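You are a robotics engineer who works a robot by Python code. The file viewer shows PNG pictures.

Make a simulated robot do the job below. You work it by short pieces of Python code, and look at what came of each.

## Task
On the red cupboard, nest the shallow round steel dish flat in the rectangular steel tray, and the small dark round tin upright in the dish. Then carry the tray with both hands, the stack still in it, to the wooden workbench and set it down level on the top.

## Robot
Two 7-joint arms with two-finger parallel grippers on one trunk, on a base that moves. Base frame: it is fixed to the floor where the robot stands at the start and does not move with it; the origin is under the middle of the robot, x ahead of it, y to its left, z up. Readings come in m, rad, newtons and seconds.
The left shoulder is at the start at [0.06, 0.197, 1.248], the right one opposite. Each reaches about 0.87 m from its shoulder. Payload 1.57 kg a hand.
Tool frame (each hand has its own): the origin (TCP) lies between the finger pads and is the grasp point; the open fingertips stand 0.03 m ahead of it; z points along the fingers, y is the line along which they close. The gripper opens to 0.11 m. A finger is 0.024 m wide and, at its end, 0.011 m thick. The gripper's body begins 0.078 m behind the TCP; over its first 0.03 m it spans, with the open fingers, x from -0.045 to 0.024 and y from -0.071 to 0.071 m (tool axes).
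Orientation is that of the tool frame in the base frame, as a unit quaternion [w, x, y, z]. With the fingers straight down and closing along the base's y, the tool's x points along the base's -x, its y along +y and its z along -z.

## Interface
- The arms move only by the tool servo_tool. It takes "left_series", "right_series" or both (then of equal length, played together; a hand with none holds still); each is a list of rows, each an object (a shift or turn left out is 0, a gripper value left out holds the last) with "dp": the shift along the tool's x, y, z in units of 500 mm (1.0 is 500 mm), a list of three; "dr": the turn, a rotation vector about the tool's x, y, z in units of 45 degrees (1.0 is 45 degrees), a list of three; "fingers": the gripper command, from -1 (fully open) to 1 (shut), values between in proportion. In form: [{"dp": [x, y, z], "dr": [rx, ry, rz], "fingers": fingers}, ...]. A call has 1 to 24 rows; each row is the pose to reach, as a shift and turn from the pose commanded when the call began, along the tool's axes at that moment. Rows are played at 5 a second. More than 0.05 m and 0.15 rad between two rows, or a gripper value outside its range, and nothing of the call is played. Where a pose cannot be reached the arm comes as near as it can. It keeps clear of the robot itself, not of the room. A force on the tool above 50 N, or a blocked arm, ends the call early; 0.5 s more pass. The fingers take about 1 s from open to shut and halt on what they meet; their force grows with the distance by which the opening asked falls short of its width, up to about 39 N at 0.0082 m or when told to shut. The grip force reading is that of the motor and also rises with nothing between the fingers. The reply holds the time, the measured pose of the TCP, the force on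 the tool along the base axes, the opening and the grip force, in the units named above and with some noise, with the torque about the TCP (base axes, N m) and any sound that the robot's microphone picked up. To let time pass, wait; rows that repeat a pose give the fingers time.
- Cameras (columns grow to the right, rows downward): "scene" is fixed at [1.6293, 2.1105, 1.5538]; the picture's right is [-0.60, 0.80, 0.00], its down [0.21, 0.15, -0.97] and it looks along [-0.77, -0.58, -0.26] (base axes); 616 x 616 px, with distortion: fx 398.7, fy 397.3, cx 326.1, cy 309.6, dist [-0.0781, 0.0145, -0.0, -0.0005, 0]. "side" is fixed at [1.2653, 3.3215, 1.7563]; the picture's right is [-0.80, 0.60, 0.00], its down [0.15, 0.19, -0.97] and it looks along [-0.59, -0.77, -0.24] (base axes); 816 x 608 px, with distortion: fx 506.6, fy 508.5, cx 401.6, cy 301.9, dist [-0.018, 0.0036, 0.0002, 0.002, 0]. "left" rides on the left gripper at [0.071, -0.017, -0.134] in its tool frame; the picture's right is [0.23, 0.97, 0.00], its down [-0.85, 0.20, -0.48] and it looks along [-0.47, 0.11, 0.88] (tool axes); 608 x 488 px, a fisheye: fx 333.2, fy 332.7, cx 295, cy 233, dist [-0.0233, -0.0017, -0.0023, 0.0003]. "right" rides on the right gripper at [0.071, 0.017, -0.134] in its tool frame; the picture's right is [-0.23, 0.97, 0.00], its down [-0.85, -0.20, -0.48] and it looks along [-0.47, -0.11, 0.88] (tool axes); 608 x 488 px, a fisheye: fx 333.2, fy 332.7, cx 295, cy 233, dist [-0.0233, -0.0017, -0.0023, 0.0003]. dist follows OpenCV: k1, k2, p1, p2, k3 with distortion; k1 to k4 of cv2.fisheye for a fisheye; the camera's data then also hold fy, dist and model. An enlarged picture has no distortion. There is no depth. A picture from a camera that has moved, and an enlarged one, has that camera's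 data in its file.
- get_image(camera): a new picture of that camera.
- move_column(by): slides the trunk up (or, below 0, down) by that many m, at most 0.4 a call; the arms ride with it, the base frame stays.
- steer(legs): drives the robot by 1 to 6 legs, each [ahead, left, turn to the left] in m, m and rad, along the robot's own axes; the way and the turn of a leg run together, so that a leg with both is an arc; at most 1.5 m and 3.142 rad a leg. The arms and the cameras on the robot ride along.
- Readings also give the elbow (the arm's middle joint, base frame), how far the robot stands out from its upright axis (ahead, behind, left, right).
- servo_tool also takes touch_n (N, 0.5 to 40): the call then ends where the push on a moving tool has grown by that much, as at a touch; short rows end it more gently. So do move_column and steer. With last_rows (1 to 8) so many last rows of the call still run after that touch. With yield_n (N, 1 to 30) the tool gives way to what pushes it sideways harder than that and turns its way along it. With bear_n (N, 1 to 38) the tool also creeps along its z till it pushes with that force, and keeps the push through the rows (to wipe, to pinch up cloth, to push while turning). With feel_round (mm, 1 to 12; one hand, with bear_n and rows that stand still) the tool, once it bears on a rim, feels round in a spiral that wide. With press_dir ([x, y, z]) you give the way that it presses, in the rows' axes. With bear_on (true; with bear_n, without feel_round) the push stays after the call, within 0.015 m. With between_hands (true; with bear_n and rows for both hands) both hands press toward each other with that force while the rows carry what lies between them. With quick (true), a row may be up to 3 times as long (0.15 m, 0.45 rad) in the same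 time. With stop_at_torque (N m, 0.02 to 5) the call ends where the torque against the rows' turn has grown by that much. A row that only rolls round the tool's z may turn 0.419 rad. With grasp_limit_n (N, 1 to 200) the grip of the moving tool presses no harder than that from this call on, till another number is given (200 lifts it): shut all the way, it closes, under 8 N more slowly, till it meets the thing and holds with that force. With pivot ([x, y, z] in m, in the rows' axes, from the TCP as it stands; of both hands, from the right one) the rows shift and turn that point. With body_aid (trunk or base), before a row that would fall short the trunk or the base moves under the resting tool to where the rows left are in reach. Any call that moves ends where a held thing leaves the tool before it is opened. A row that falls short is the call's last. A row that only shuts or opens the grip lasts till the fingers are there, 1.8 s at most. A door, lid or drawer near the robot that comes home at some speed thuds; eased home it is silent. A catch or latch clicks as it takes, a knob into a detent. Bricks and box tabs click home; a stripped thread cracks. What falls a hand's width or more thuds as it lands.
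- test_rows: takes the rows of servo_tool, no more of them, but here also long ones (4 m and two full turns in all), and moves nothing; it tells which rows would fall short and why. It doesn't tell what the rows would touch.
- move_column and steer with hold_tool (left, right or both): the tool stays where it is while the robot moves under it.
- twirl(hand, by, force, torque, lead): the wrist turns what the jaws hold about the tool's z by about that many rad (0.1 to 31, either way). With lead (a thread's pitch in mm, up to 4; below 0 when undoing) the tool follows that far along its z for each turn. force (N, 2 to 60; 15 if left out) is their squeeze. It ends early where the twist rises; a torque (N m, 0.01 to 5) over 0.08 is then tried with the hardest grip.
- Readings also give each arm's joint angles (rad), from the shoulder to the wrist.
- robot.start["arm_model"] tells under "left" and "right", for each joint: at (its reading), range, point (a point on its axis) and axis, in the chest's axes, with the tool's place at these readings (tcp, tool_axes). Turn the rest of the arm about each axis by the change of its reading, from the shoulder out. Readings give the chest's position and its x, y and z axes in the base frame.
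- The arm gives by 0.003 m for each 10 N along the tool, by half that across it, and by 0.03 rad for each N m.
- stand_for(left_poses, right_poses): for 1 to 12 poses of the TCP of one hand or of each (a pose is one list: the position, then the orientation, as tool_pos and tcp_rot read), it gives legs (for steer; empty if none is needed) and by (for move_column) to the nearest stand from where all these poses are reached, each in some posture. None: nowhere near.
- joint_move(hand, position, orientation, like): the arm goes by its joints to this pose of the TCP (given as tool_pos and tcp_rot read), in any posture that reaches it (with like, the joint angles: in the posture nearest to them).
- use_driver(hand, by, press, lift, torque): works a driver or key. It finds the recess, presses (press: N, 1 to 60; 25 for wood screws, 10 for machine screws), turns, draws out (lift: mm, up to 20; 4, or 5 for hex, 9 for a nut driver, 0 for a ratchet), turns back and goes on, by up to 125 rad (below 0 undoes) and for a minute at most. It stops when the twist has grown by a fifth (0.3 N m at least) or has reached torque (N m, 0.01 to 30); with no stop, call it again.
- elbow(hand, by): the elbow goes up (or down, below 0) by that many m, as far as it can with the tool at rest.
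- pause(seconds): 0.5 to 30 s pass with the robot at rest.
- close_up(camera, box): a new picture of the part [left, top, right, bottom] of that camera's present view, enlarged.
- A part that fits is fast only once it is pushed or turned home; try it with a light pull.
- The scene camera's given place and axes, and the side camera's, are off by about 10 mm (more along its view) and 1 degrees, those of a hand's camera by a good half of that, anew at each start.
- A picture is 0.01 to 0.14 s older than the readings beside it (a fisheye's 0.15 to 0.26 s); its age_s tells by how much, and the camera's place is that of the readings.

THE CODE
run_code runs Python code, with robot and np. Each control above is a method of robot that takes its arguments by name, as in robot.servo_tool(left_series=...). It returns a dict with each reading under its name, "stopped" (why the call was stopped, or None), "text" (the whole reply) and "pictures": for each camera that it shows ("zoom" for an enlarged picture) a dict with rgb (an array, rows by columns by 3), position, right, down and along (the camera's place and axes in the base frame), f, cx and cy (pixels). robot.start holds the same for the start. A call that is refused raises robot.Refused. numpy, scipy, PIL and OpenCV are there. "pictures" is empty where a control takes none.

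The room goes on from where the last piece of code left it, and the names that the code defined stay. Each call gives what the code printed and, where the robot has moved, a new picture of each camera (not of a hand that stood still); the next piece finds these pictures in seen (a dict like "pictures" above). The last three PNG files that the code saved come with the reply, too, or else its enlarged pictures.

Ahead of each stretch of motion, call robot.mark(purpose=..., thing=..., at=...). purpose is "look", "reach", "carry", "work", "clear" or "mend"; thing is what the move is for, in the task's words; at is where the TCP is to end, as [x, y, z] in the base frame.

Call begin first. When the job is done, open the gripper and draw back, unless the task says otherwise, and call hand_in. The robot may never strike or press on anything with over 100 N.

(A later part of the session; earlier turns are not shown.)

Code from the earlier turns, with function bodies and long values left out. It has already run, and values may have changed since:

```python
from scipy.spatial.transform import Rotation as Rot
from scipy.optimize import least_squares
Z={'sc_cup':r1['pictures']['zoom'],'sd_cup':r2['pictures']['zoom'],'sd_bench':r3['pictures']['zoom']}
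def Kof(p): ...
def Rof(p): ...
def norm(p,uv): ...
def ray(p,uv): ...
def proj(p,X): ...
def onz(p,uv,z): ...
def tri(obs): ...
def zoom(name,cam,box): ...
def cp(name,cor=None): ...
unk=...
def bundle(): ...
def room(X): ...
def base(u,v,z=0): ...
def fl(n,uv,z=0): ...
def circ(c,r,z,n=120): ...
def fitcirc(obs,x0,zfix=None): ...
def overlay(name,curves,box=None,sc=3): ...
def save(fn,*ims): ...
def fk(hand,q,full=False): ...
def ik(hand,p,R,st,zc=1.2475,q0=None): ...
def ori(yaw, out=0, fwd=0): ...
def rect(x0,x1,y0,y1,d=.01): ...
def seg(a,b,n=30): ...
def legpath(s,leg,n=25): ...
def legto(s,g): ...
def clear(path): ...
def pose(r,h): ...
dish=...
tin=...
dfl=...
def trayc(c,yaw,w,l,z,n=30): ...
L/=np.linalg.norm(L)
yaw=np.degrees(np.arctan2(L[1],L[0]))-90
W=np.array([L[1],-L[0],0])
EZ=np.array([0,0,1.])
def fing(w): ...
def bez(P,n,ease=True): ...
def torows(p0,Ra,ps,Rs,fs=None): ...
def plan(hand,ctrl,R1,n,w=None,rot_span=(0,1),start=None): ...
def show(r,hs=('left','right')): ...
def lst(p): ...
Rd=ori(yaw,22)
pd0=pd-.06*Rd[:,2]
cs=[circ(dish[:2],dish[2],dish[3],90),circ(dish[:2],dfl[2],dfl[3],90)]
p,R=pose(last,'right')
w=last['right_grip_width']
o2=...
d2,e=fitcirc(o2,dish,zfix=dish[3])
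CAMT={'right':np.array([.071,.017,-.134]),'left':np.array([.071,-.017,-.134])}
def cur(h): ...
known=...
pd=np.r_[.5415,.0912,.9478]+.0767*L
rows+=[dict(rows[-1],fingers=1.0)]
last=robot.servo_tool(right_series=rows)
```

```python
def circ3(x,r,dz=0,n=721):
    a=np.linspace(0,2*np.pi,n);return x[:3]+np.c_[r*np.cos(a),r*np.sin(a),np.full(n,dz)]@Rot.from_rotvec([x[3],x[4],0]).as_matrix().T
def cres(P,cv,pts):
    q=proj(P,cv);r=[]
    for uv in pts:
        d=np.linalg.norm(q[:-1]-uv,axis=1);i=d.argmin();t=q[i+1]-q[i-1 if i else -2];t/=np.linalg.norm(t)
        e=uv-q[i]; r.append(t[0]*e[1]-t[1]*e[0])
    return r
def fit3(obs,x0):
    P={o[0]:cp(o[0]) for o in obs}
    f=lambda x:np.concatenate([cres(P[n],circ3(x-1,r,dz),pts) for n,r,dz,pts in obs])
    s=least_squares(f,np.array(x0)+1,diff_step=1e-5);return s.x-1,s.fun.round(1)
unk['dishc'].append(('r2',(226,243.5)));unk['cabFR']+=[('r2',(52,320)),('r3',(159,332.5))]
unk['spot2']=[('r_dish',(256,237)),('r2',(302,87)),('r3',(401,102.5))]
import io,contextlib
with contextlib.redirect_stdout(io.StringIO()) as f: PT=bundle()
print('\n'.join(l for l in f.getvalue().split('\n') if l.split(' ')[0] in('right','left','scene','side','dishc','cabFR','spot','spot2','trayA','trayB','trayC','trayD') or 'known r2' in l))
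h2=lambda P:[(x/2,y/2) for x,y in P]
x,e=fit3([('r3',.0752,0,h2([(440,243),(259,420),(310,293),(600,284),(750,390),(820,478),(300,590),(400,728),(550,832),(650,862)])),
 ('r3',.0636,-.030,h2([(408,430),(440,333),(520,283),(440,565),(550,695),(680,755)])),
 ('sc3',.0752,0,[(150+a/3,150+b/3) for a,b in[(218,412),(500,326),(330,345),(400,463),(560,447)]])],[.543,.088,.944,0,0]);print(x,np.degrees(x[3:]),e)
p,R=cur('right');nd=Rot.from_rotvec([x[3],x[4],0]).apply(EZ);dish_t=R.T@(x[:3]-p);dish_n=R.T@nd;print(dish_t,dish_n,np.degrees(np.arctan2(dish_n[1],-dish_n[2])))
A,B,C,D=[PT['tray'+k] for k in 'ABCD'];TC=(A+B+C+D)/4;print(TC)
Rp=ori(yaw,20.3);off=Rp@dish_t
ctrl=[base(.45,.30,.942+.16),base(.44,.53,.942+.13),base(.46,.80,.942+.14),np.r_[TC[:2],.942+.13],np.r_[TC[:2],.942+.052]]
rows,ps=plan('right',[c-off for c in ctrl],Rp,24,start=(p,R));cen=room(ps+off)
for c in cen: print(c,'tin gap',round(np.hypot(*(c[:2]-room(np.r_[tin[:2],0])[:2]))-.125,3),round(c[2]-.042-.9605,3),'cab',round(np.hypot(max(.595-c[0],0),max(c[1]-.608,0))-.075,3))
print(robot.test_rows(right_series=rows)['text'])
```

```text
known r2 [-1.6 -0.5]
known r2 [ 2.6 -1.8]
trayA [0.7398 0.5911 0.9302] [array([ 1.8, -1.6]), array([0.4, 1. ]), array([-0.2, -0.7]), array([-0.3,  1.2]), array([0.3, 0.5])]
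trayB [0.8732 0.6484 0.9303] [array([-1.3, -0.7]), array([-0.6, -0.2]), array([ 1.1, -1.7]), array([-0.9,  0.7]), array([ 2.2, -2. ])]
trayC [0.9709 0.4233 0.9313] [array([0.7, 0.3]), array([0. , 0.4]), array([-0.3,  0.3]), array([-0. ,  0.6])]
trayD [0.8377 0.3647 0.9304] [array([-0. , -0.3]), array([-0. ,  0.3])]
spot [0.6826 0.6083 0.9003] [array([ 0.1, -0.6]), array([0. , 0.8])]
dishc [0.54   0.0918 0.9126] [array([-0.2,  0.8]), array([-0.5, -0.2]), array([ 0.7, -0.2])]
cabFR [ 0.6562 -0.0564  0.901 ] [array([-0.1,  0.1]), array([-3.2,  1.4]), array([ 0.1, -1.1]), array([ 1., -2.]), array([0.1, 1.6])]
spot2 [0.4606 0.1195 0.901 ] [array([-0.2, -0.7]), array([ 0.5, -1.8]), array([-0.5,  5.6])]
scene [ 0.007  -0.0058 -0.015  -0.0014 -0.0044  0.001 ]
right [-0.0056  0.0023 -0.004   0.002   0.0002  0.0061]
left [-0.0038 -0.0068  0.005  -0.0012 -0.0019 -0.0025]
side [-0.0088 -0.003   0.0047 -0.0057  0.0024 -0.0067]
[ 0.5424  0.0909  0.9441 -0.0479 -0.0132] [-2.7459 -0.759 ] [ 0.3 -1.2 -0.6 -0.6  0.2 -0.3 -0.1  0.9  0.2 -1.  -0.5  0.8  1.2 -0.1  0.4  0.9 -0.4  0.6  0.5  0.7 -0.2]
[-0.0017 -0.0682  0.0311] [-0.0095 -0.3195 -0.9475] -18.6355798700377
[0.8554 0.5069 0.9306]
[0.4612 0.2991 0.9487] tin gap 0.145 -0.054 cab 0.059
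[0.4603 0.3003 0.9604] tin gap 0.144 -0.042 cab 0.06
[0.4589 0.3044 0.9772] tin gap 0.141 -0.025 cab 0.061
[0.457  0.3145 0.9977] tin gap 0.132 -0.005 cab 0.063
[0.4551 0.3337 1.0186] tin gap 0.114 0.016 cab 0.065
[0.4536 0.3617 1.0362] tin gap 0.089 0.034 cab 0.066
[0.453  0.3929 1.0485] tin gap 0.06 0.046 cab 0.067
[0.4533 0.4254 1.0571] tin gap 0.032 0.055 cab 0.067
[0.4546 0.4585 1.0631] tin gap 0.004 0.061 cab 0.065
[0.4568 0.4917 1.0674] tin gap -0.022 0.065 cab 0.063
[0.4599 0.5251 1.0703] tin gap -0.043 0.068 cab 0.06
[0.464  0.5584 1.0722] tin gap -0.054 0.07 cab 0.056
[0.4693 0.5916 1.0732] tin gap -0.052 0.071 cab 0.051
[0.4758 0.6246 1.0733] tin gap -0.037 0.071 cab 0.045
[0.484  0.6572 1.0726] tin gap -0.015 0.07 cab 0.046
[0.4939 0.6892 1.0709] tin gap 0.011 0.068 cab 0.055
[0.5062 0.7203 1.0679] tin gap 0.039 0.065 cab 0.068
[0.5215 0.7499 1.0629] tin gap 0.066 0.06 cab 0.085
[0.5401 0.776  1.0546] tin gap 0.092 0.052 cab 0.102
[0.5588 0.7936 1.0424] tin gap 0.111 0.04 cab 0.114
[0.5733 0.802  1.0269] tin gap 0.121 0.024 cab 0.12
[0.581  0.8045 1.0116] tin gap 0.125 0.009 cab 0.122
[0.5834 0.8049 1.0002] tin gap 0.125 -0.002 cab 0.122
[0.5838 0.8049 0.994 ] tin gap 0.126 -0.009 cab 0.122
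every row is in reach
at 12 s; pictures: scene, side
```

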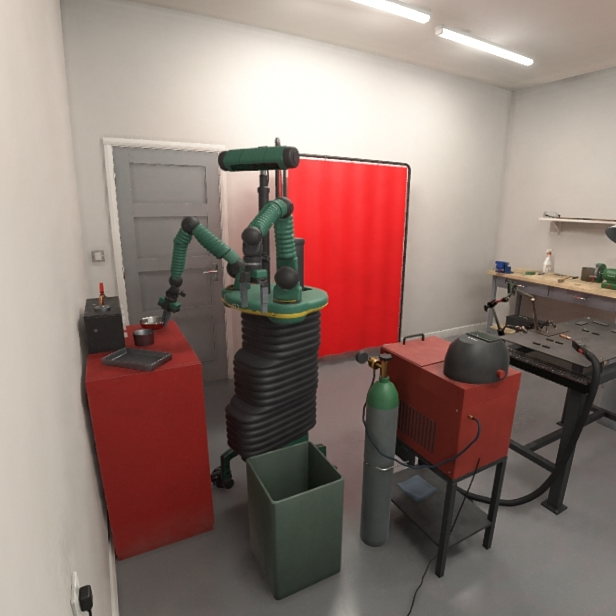

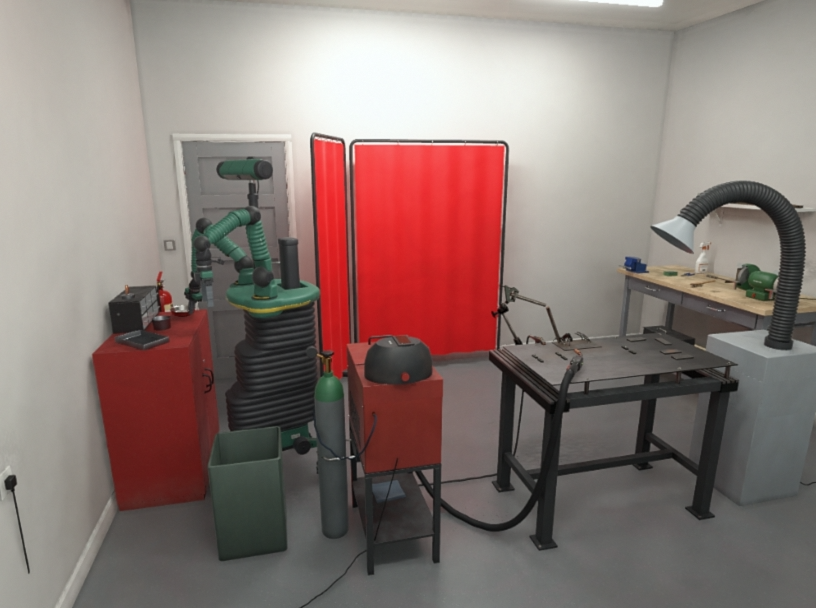

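```python
Rp=ori(yaw,19.2);off=Rp@dish_t
ctrl=[base(.45,.30,.942+.14),base(.44,.53,.942+.11),base(.46,.80,.942+.12),np.r_[TC[:2],.942+.115],np.r_[TC[:2],.942+.052]]
rows,ps=plan('right',[c-off for c in ctrl],Rp,24,start=cur('right'))
robot.mark(purpose='carry',thing='shallow round steel dish',at=lst(np.r_[TC[:2],.945]-off))
last=robot.servo_tool(right_series=rows);show(last,['right']);print(ps[-1],cur('right')[0])
zoom('r4','right',[60,60,400,400]);zoom('sc4','scene',[85,285,190,390]);zoom('sd4','side',[85,275,221,377]);zoom('l4','left',[0,135,170,305])
p,R=cur('right');n=R@dish_n;x4=np.r_[p+R@dish_t,-n[1],n[0]];print(x4)
cv=[trayc(TC,yaw,.146,.246,TC[2]),circ3(x4,.0752,0,80)]
save('a.png',overlay('r4',cv,box=[0,0,608,608],sc=2));save('b.png',overlay('sc4',cv,sc=2),overlay('sd4',cv,sc=2));save('c.png',overlay('l4',cv,box=[0,0,608,608],sc=2))
```

```text
stopped: None clock 18.6 base [0.2444, 0.7104, -0.109] chest [0.2451, 0.7133, 1.2474]
right tool_pos=[0.8267, 0.5767, 0.9968] tcp_rot=[0.031, -0.199, 0.965, -0.166] contact_force=[0.0, 0.6, -3.1] torque=[0.19, 0.08, 0.03] grip_width=0.0022 gripper_force=39.1 joint angles=[-0.447, 0.948, -0.105, 1.332, -0.339, 0.852, 0.093] elbow=[0.5386, 0.5943, 1.4011]
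{"right joints allow a turn about the tool's z of": [0.349, -3.491]}
[0.8242 0.5747 1.001 ] [0.8258 0.5762 0.9957]
[ 0.8568  0.5083  0.9891 -0.0192  0.0088]
at 19 s; pictures: scene, right, side, a.png, b.png, c.png
```

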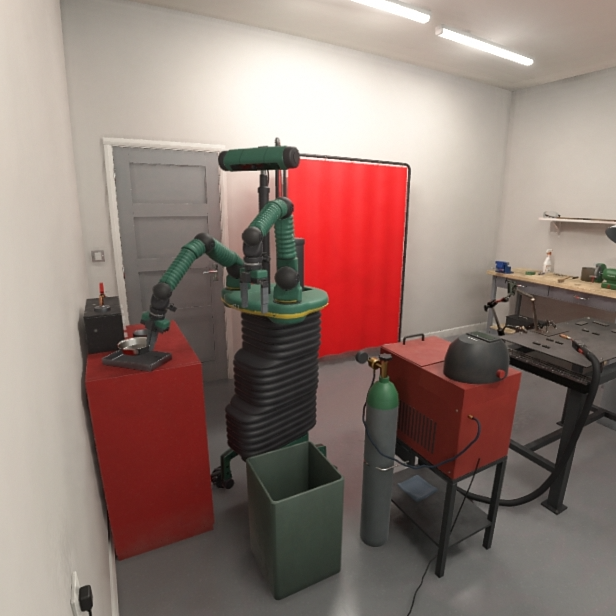

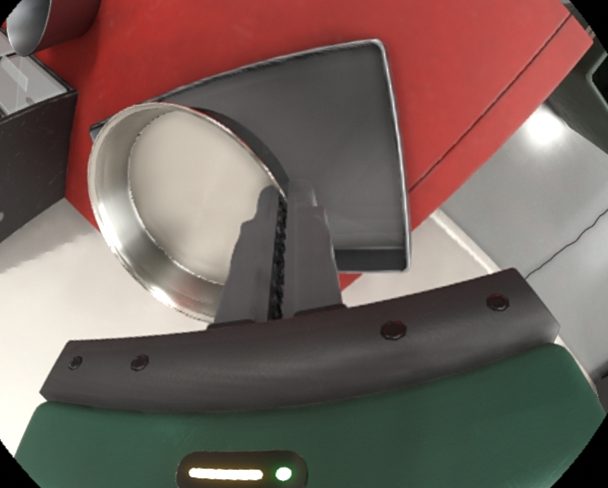

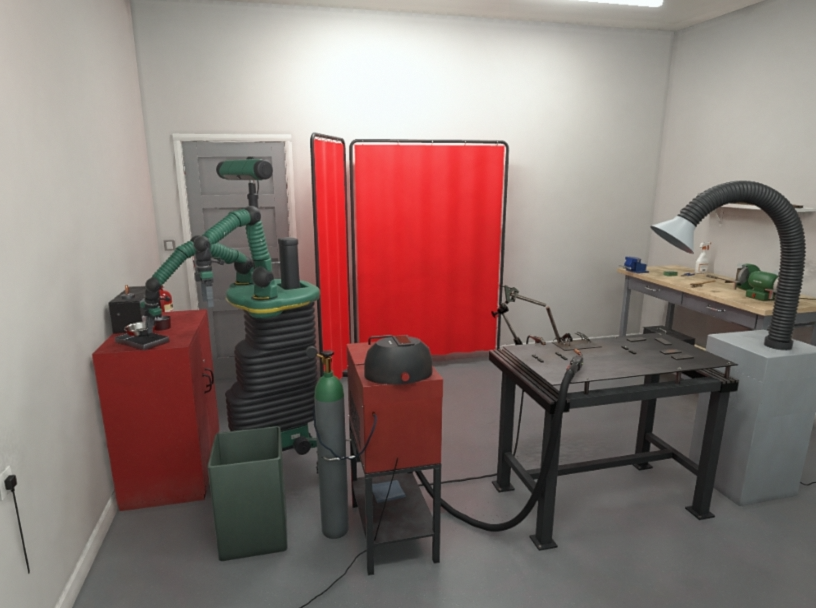

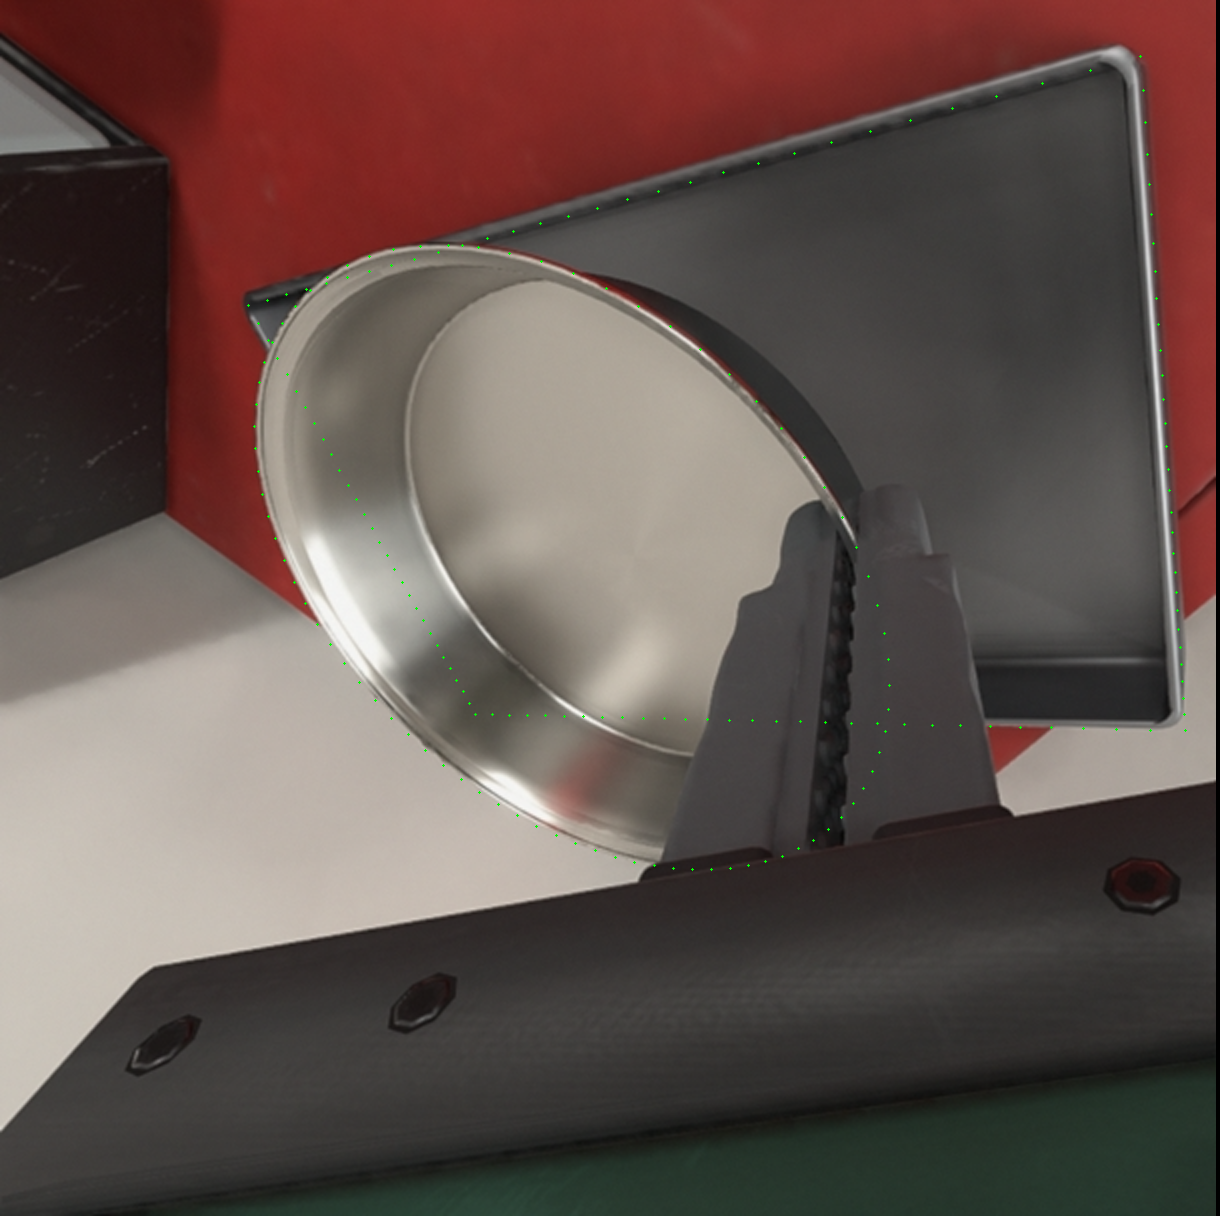

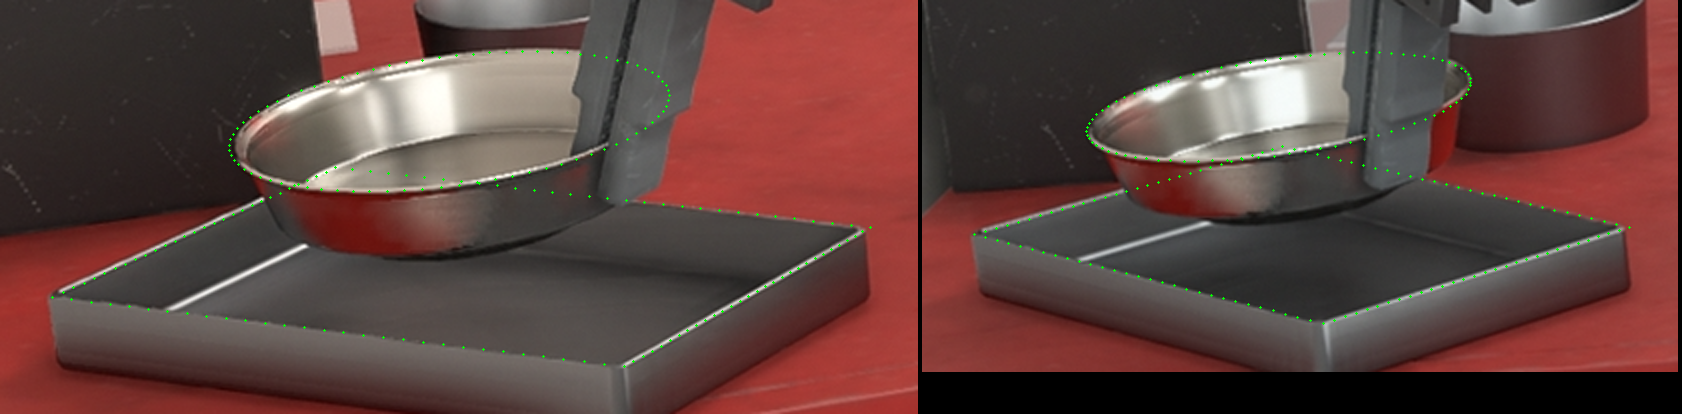

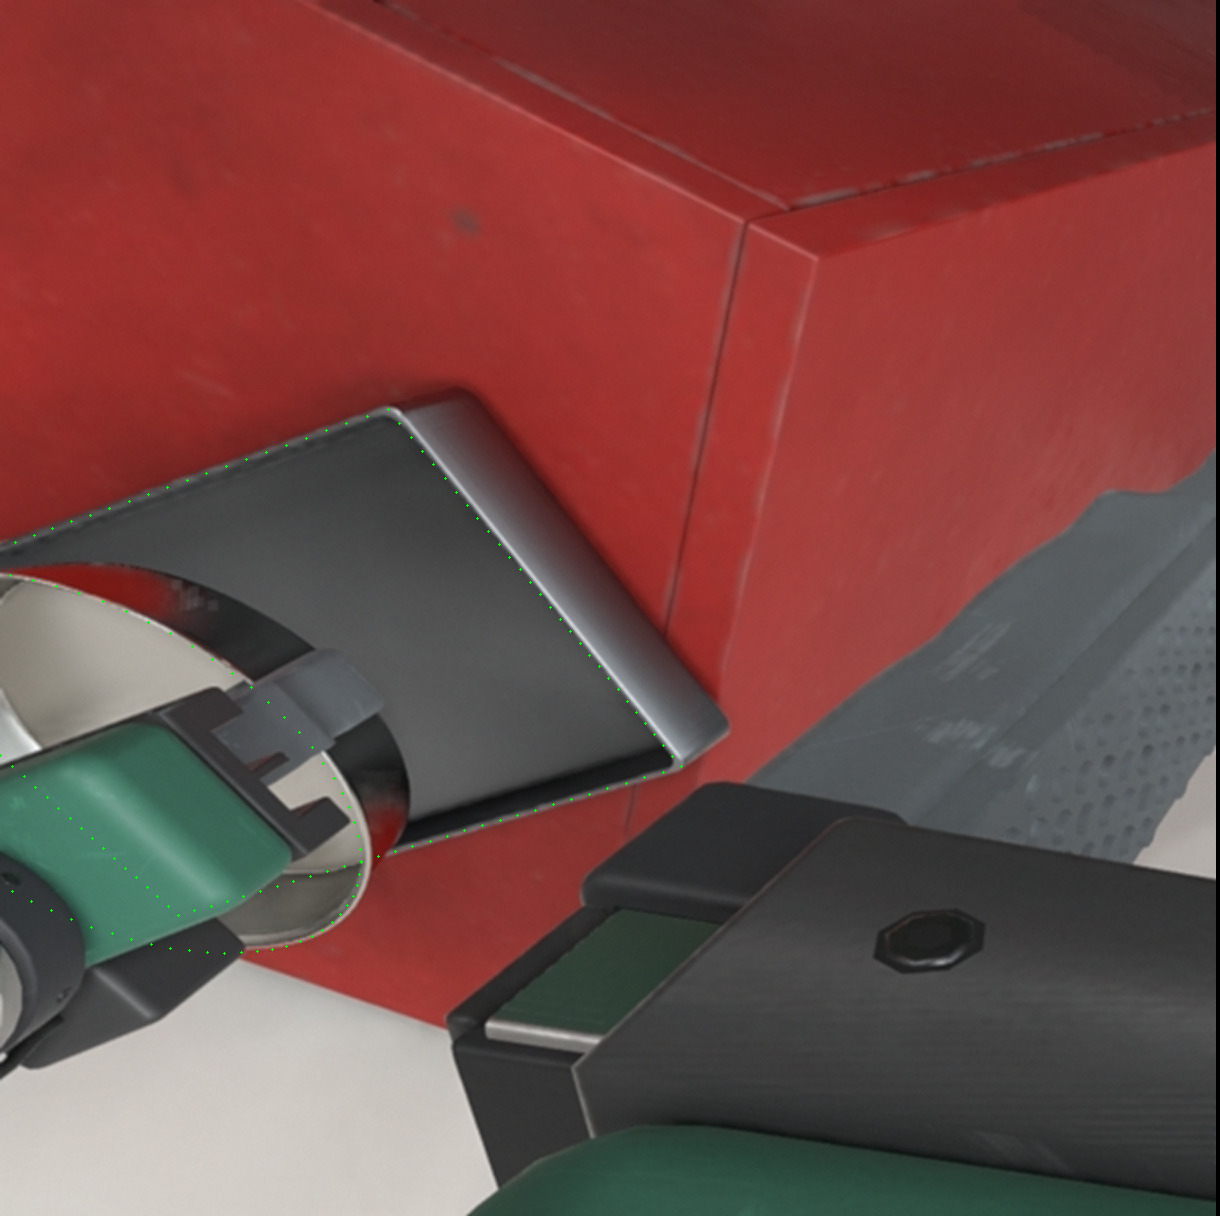

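```python
x4,e=fit3([('r4',.0752,0,h2([(440,243),(257,420),(308,293),(600,284),(750,390),(820,478),(299,590),(400,728),(550,832),(650,862)])),
 ('r4',.0636,-.030,h2([(407,430),(439,333),(520,283),(440,565),(550,695),(680,755)])),
 ('l4',.0752,0,h2([(10,572),(130,609),(230,668),(370,860),(340,930),(270,948)]))],x4);print(x4,np.degrees(x4[3:]),e)
def WL(n,pts,z): X=onz(cp(n),pts,z)-TC;return np.c_[X@W,X@L]
print('near',WL('r4',h2([(600,193),(900,108),(1050,66)]),.9305));print('far',WL('r4',h2([(1000,722),(1150,724)]),.9305));print('AB',WL('r4',h2([(1141,150),(1172,600)]),.9305));print('CD',WL('r4',h2([(260,333)]),.9305))
print('l near',WL('l4',h2([(100,511),(300,438)]),.9305),'far',WL('l4',h2([(450,835),(640,777)]),.9305))
print('dish',(x4[:3]-TC)@W,(x4[:3]-TC)@L)
```

```text
[ 0.8567  0.5096  0.9891 -0.0292  0.0139] [-1.6729  0.799 ] [ 1.6 -0.9  0.7 -0.  -0.5 -2.  -0.4  0.8  0.6 -0.7 -0.5  1.1  1.5 -0.4  0.7  1.4  1.2  0.9 -0.4  2.   4.5 -0.3]
near [[-0.0755  0.0064]
 [-0.0753  0.0791]
 [-0.0752  0.1078]]
far [[0.0718 0.0753]
 [0.0714 0.1147]]
AB [[-0.0586  0.1221]
 [ 0.0351  0.1221]]
CD [[-0.0651 -0.1245]]
l near [[-0.0729  0.0001]
 [-0.0733  0.0871]] far [[0.0734 0.014 ]
 [0.0727 0.1046]]
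dish 0.0022809727636781863 0.0019611217108481812
at 19 s; pictures: none, as the robot has not moved
```

```python
p,R=cur('right');dR=Rot.from_rotvec(.012*W-.014*L).as_matrix();c=x4[:3]
p1=c+dR@(p-c)-.0028*W-.002*L
dz=[.004,.009,.014,.019,.024,.029,.034,.038,.0405,.042,.0435,.045,.0465,.048]
ps=[p+(p1-p)*min(1,(i+1)/3)-EZ*d for i,d in enumerate(dz)];Rs=[Rot.from_rotvec((.012*W-.014*L)*min(1,(i+1)/3)).as_matrix()@R for i in range(len(dz))]
last=robot.servo_tool(right_series=torows(p,R,ps,Rs),touch_n=4);show(last,['right']);print(cur('right')[0]-p1)
zoom('r5','right',[60,30,430,400]);zoom('sc5','scene',[85,285,190,390]);zoom('sd5','side',[85,275,221,377]);zoom('l5','left',[0,135,170,305])
p,R=cur('right');n=R@dish_n;x5=np.r_[p+R@dish_t,-n[1],n[0]];print(x5)
cv=[trayc(TC,yaw,.146,.246,TC[2]),circ3(x5,.0752,0,80)]
save('b.png',overlay('sc5',cv,sc=2),overlay('sd5',cv,sc=2));save('c.png',overlay('l5',cv,box=[0,0,608,608],sc=1),overlay('r5',cv,box=[0,0,608,608],sc=1))
```

```text
stopped: stopped in row 14 (right hand): the force on the tool changed by as much as was asked; the commanded pose now lies on the row's line, as far along as the tool got clock 22.2 base [0.2444, 0.7104, -0.109] chest [0.2455, 0.7139, 1.2484]
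right tool_pos=[0.8236, 0.5751, 0.9535] tcp_rot=[0.039, -0.197, 0.966, -0.163] contact_force=[-0.7, -0.9, -0.9] torque=[0.06, -0.03, -0.07] grip_width=0.0022 gripper_force=38.8 joint angles=[-0.452, 1.025, -0.117, 1.347, -0.346, 0.747, 0.133] elbow=[0.5523, 0.599, 1.3816]
{"right joints allow a turn about the tool's z of": [0.349, -3.491], 'stopped in row 14 (right hand)': "the force on the tool changed by as much as was asked; the commanded pose now lies on the row's line, as far along as the tool got"}
[-0.0009  0.0016 -0.0434]
[ 0.854   0.5069  0.9463 -0.0098 -0.006 ]
at 22 s; pictures: scene, right, side, b.png, c.png
```

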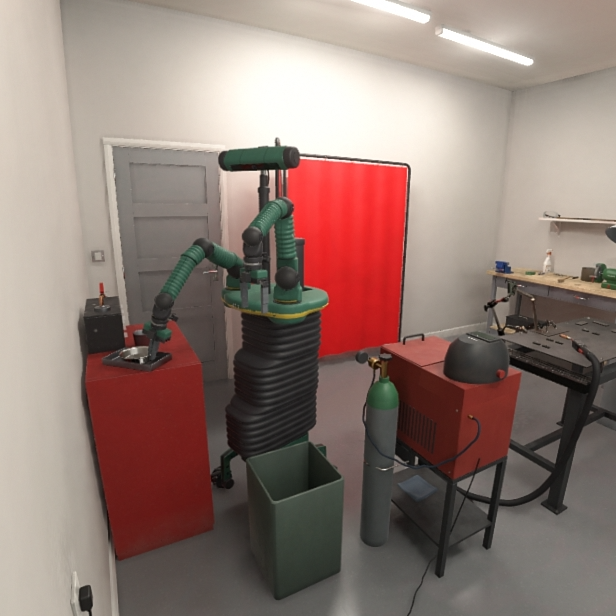

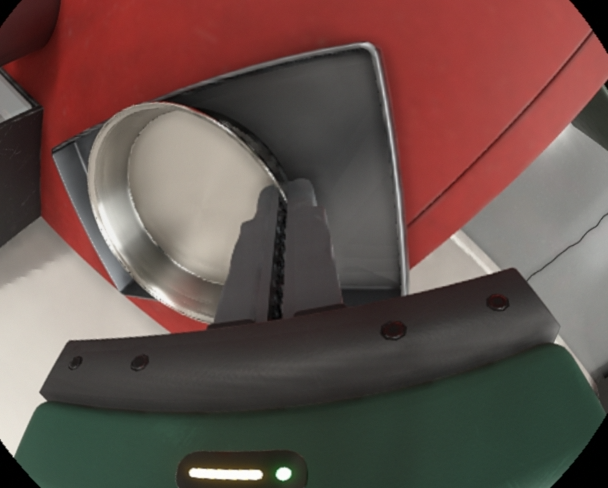

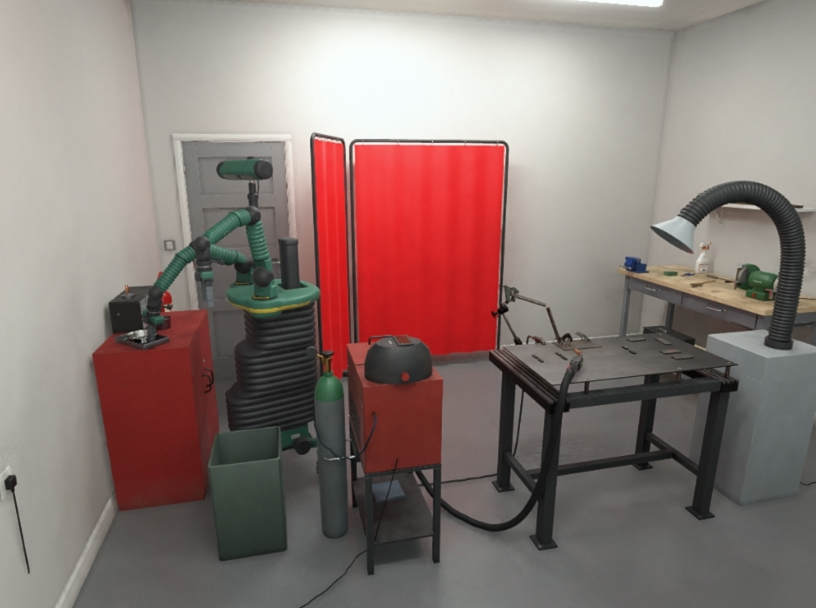

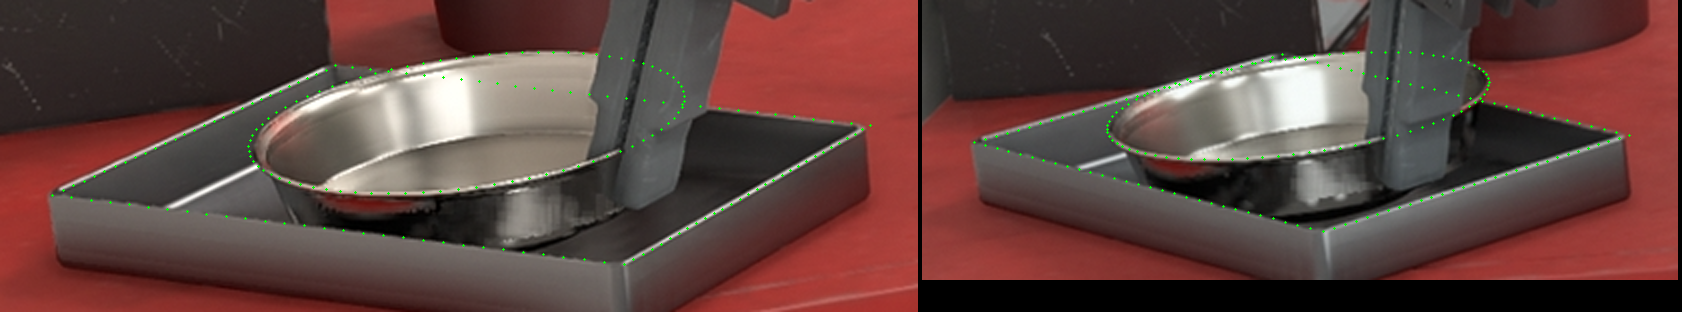

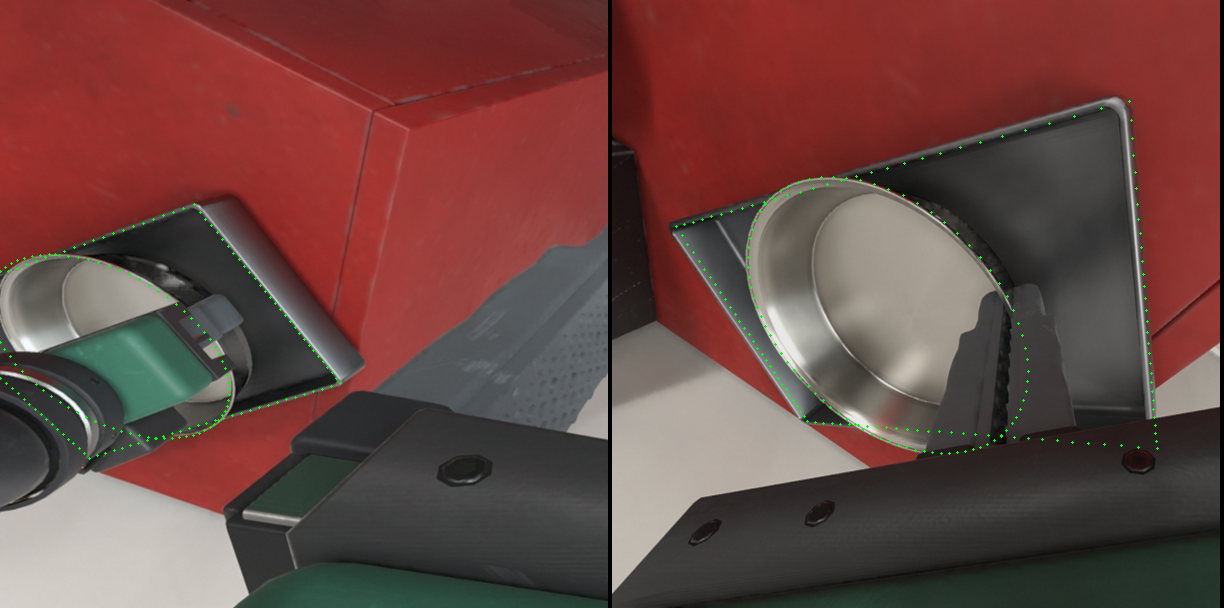

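```python
p,R=cur('right');pu=p-.05*R[:,2]
robot.mark(purpose='clear',thing='shallow round steel dish',at=lst(pu))
ps=[p,p-.008*R[:,2],p-.025*R[:,2],p-.042*R[:,2],pu]
last=robot.servo_tool(right_series=torows(p,R,ps,[R]*5,[fing(.03)]*5));show(last,['right'])
Rt=ori(yaw,4.5);pt=np.r_[tin[:2],.9624]+.049*L;pt0=pt-.048*Rt[:,2]
if last['stopped'] is None:
    robot.mark(purpose='reach',thing='small dark round tin',at=lst(pt))
    p,R=cur('right')
    rows,ps=plan('right',[p+.035*EZ,pt0+.035*EZ,pt0],Rt,11,start=(p,R))
    last=robot.servo_tool(right_series=rows);show(last,['right']);print(pt0,cur('right')[0])
zoom('r6','right',[120,60,440,380]);zoom('sc6','scene',[85,285,190,390]);zoom('sd6','side',[85,275,221,377]);zoom('l6','left',[0,135,170,305])
cv=[trayc(TC,yaw,.146,.246,TC[2]),circ(TC[:2],.0752,.945,80),circ(tin[:2],tin[2],tin[3],60)]
save('b.png',overlay('sc6',cv,sc=2),overlay('sd6',cv,sc=2));save('c.png',overlay('l6',cv,box=[0,0,608,608],sc=1),overlay('r6',cv[2:],box=[0,0,608,608],sc=1))
```

```text
stopped: None clock 24.1 base [0.2444, 0.7104, -0.109] chest [0.2456, 0.714, 1.2484]
right tool_pos=[0.8161, 0.5915, 1.0009] tcp_rot=[0.04, -0.201, 0.965, -0.163] contact_force=[0.6, 0.2, 0.3] torque=[0.01, -0.04, -0.03] grip_width=0.0304 gripper_force=0.2 joint angles=[-0.48, 0.913, -0.108, 1.386, -0.34, 0.824, 0.122] elbow=[0.531, 0.6021, 1.4097]
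{"right joints allow a turn about the tool's z of": [0.175, -3.491]}
stopped: None clock 27.3 base [0.2444, 0.7104, -0.109] chest [0.245, 0.7109, 1.2471]
right tool_pos=[0.6921, 0.3467, 1.0095] tcp_rot=[0.007, -0.202, 0.979, -0.039] contact_force=[0.7, -0.4, -0.3] torque=[0.0, -0.01, 0.0] grip_width=0.0304 gripper_force=0.1 joint angles=[0.272, 0.632, 0.051, 1.862, -0.155, 0.6, -0.627] elbow=[0.4774, 0.4339, 1.4775]
{"right joints allow a turn about the tool's z of": [4.363, -3.142]}
[0.6921 0.3492 1.0103] [0.6917 0.3465 1.0092]
at 27 s; pictures: scene, right, side, b.png, c.png
```

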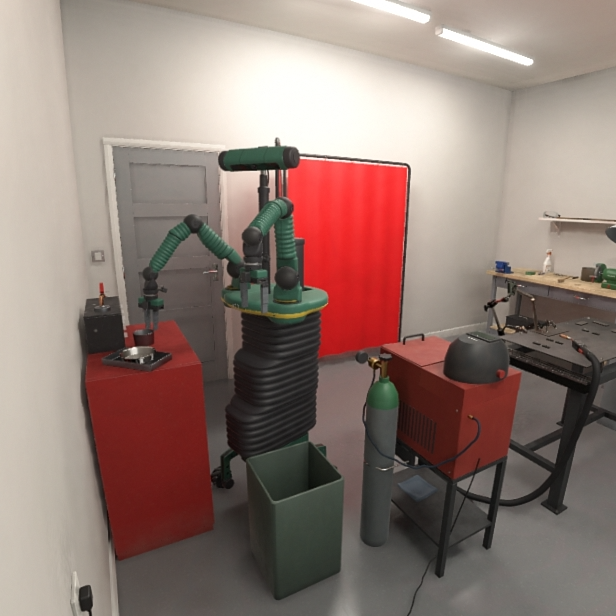

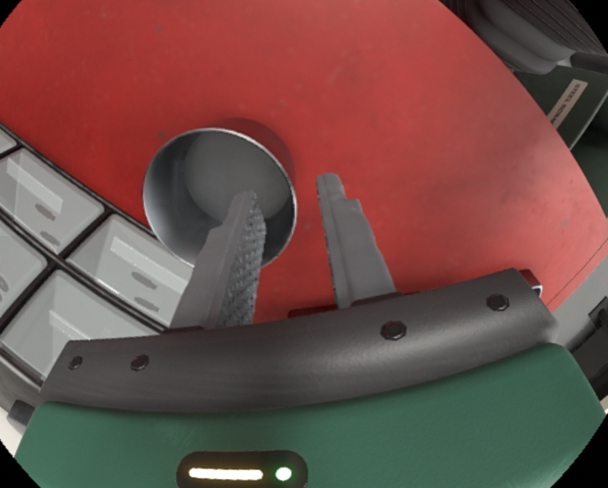

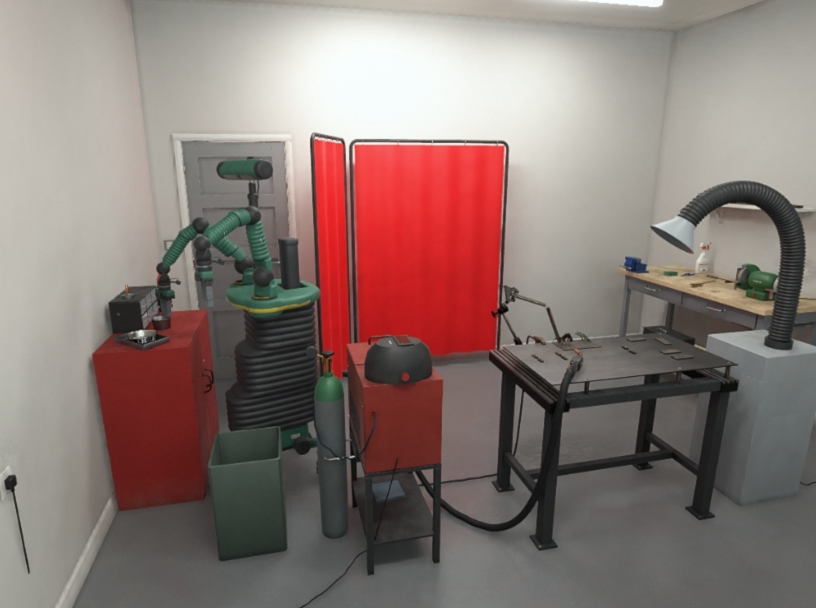

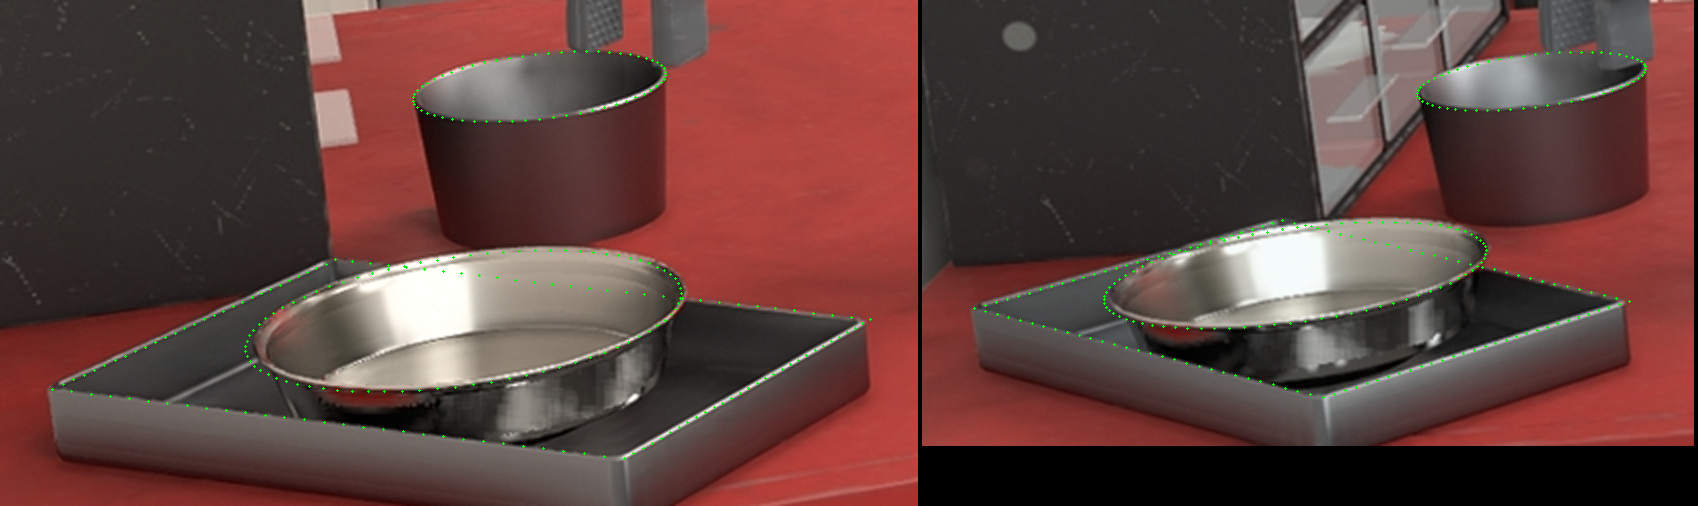

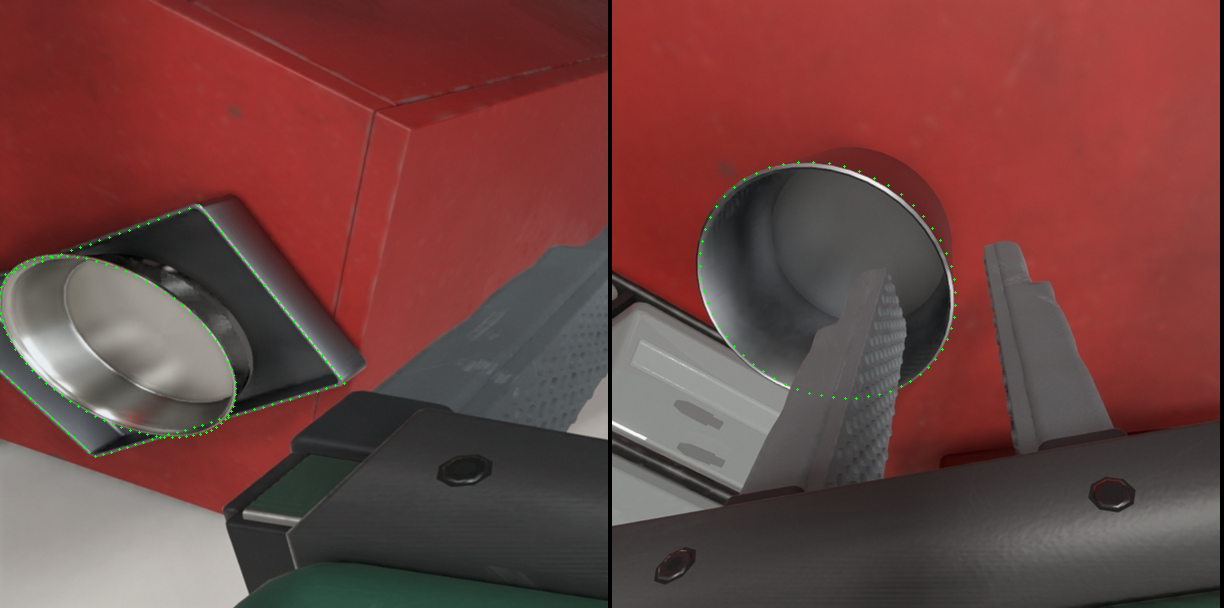

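```python
pt=np.r_[tin[:2],.9624]+.0482*L
rows,ps=plan('right',[pt],Rt,4,start=cur('right'))
rows+=[dict(rows[-1],fingers=1.0)]
last=robot.servo_tool(right_series=rows);show(last,['right']);print(pt,cur('right')[0])
zoom('r7','right',[60,60,400,400]);zoom('sc7','scene',[85,265,190,370]);zoom('sd7','side',[85,265,221,367])
save('b.png',overlay('sc7',cv[2:],box=[150,50,520,480],sc=2),overlay('sd7',cv[2:],box=[250,0,620,430],sc=2));save('c.png',overlay('r7',cv[2:],box=[0,0,608,608],sc=2))
```

```text
stopped: None clock 29.6 base [0.2444, 0.7104, -0.109] chest [0.2449, 0.7111, 1.2472]
right tool_pos=[0.6941, 0.3491, 0.9638] tcp_rot=[0.01, -0.203, 0.978, -0.039] contact_force=[1.1, -0.2, 1.2] torque=[-0.15, -0.08, 0.1] grip_width=0.0034 gripper_force=38.7 joint angles=[0.26, 0.747, 0.038, 1.845, -0.168, 0.499, -0.611] elbow=[0.5014, 0.429, 1.4529]
{"right joints allow a turn about the tool's z of": [4.538, -3.142]}
[0.6939 0.345  0.9624] [0.6944 0.3475 0.963 ]
at 30 s; pictures: scene, right, side, b.png, c.png
```

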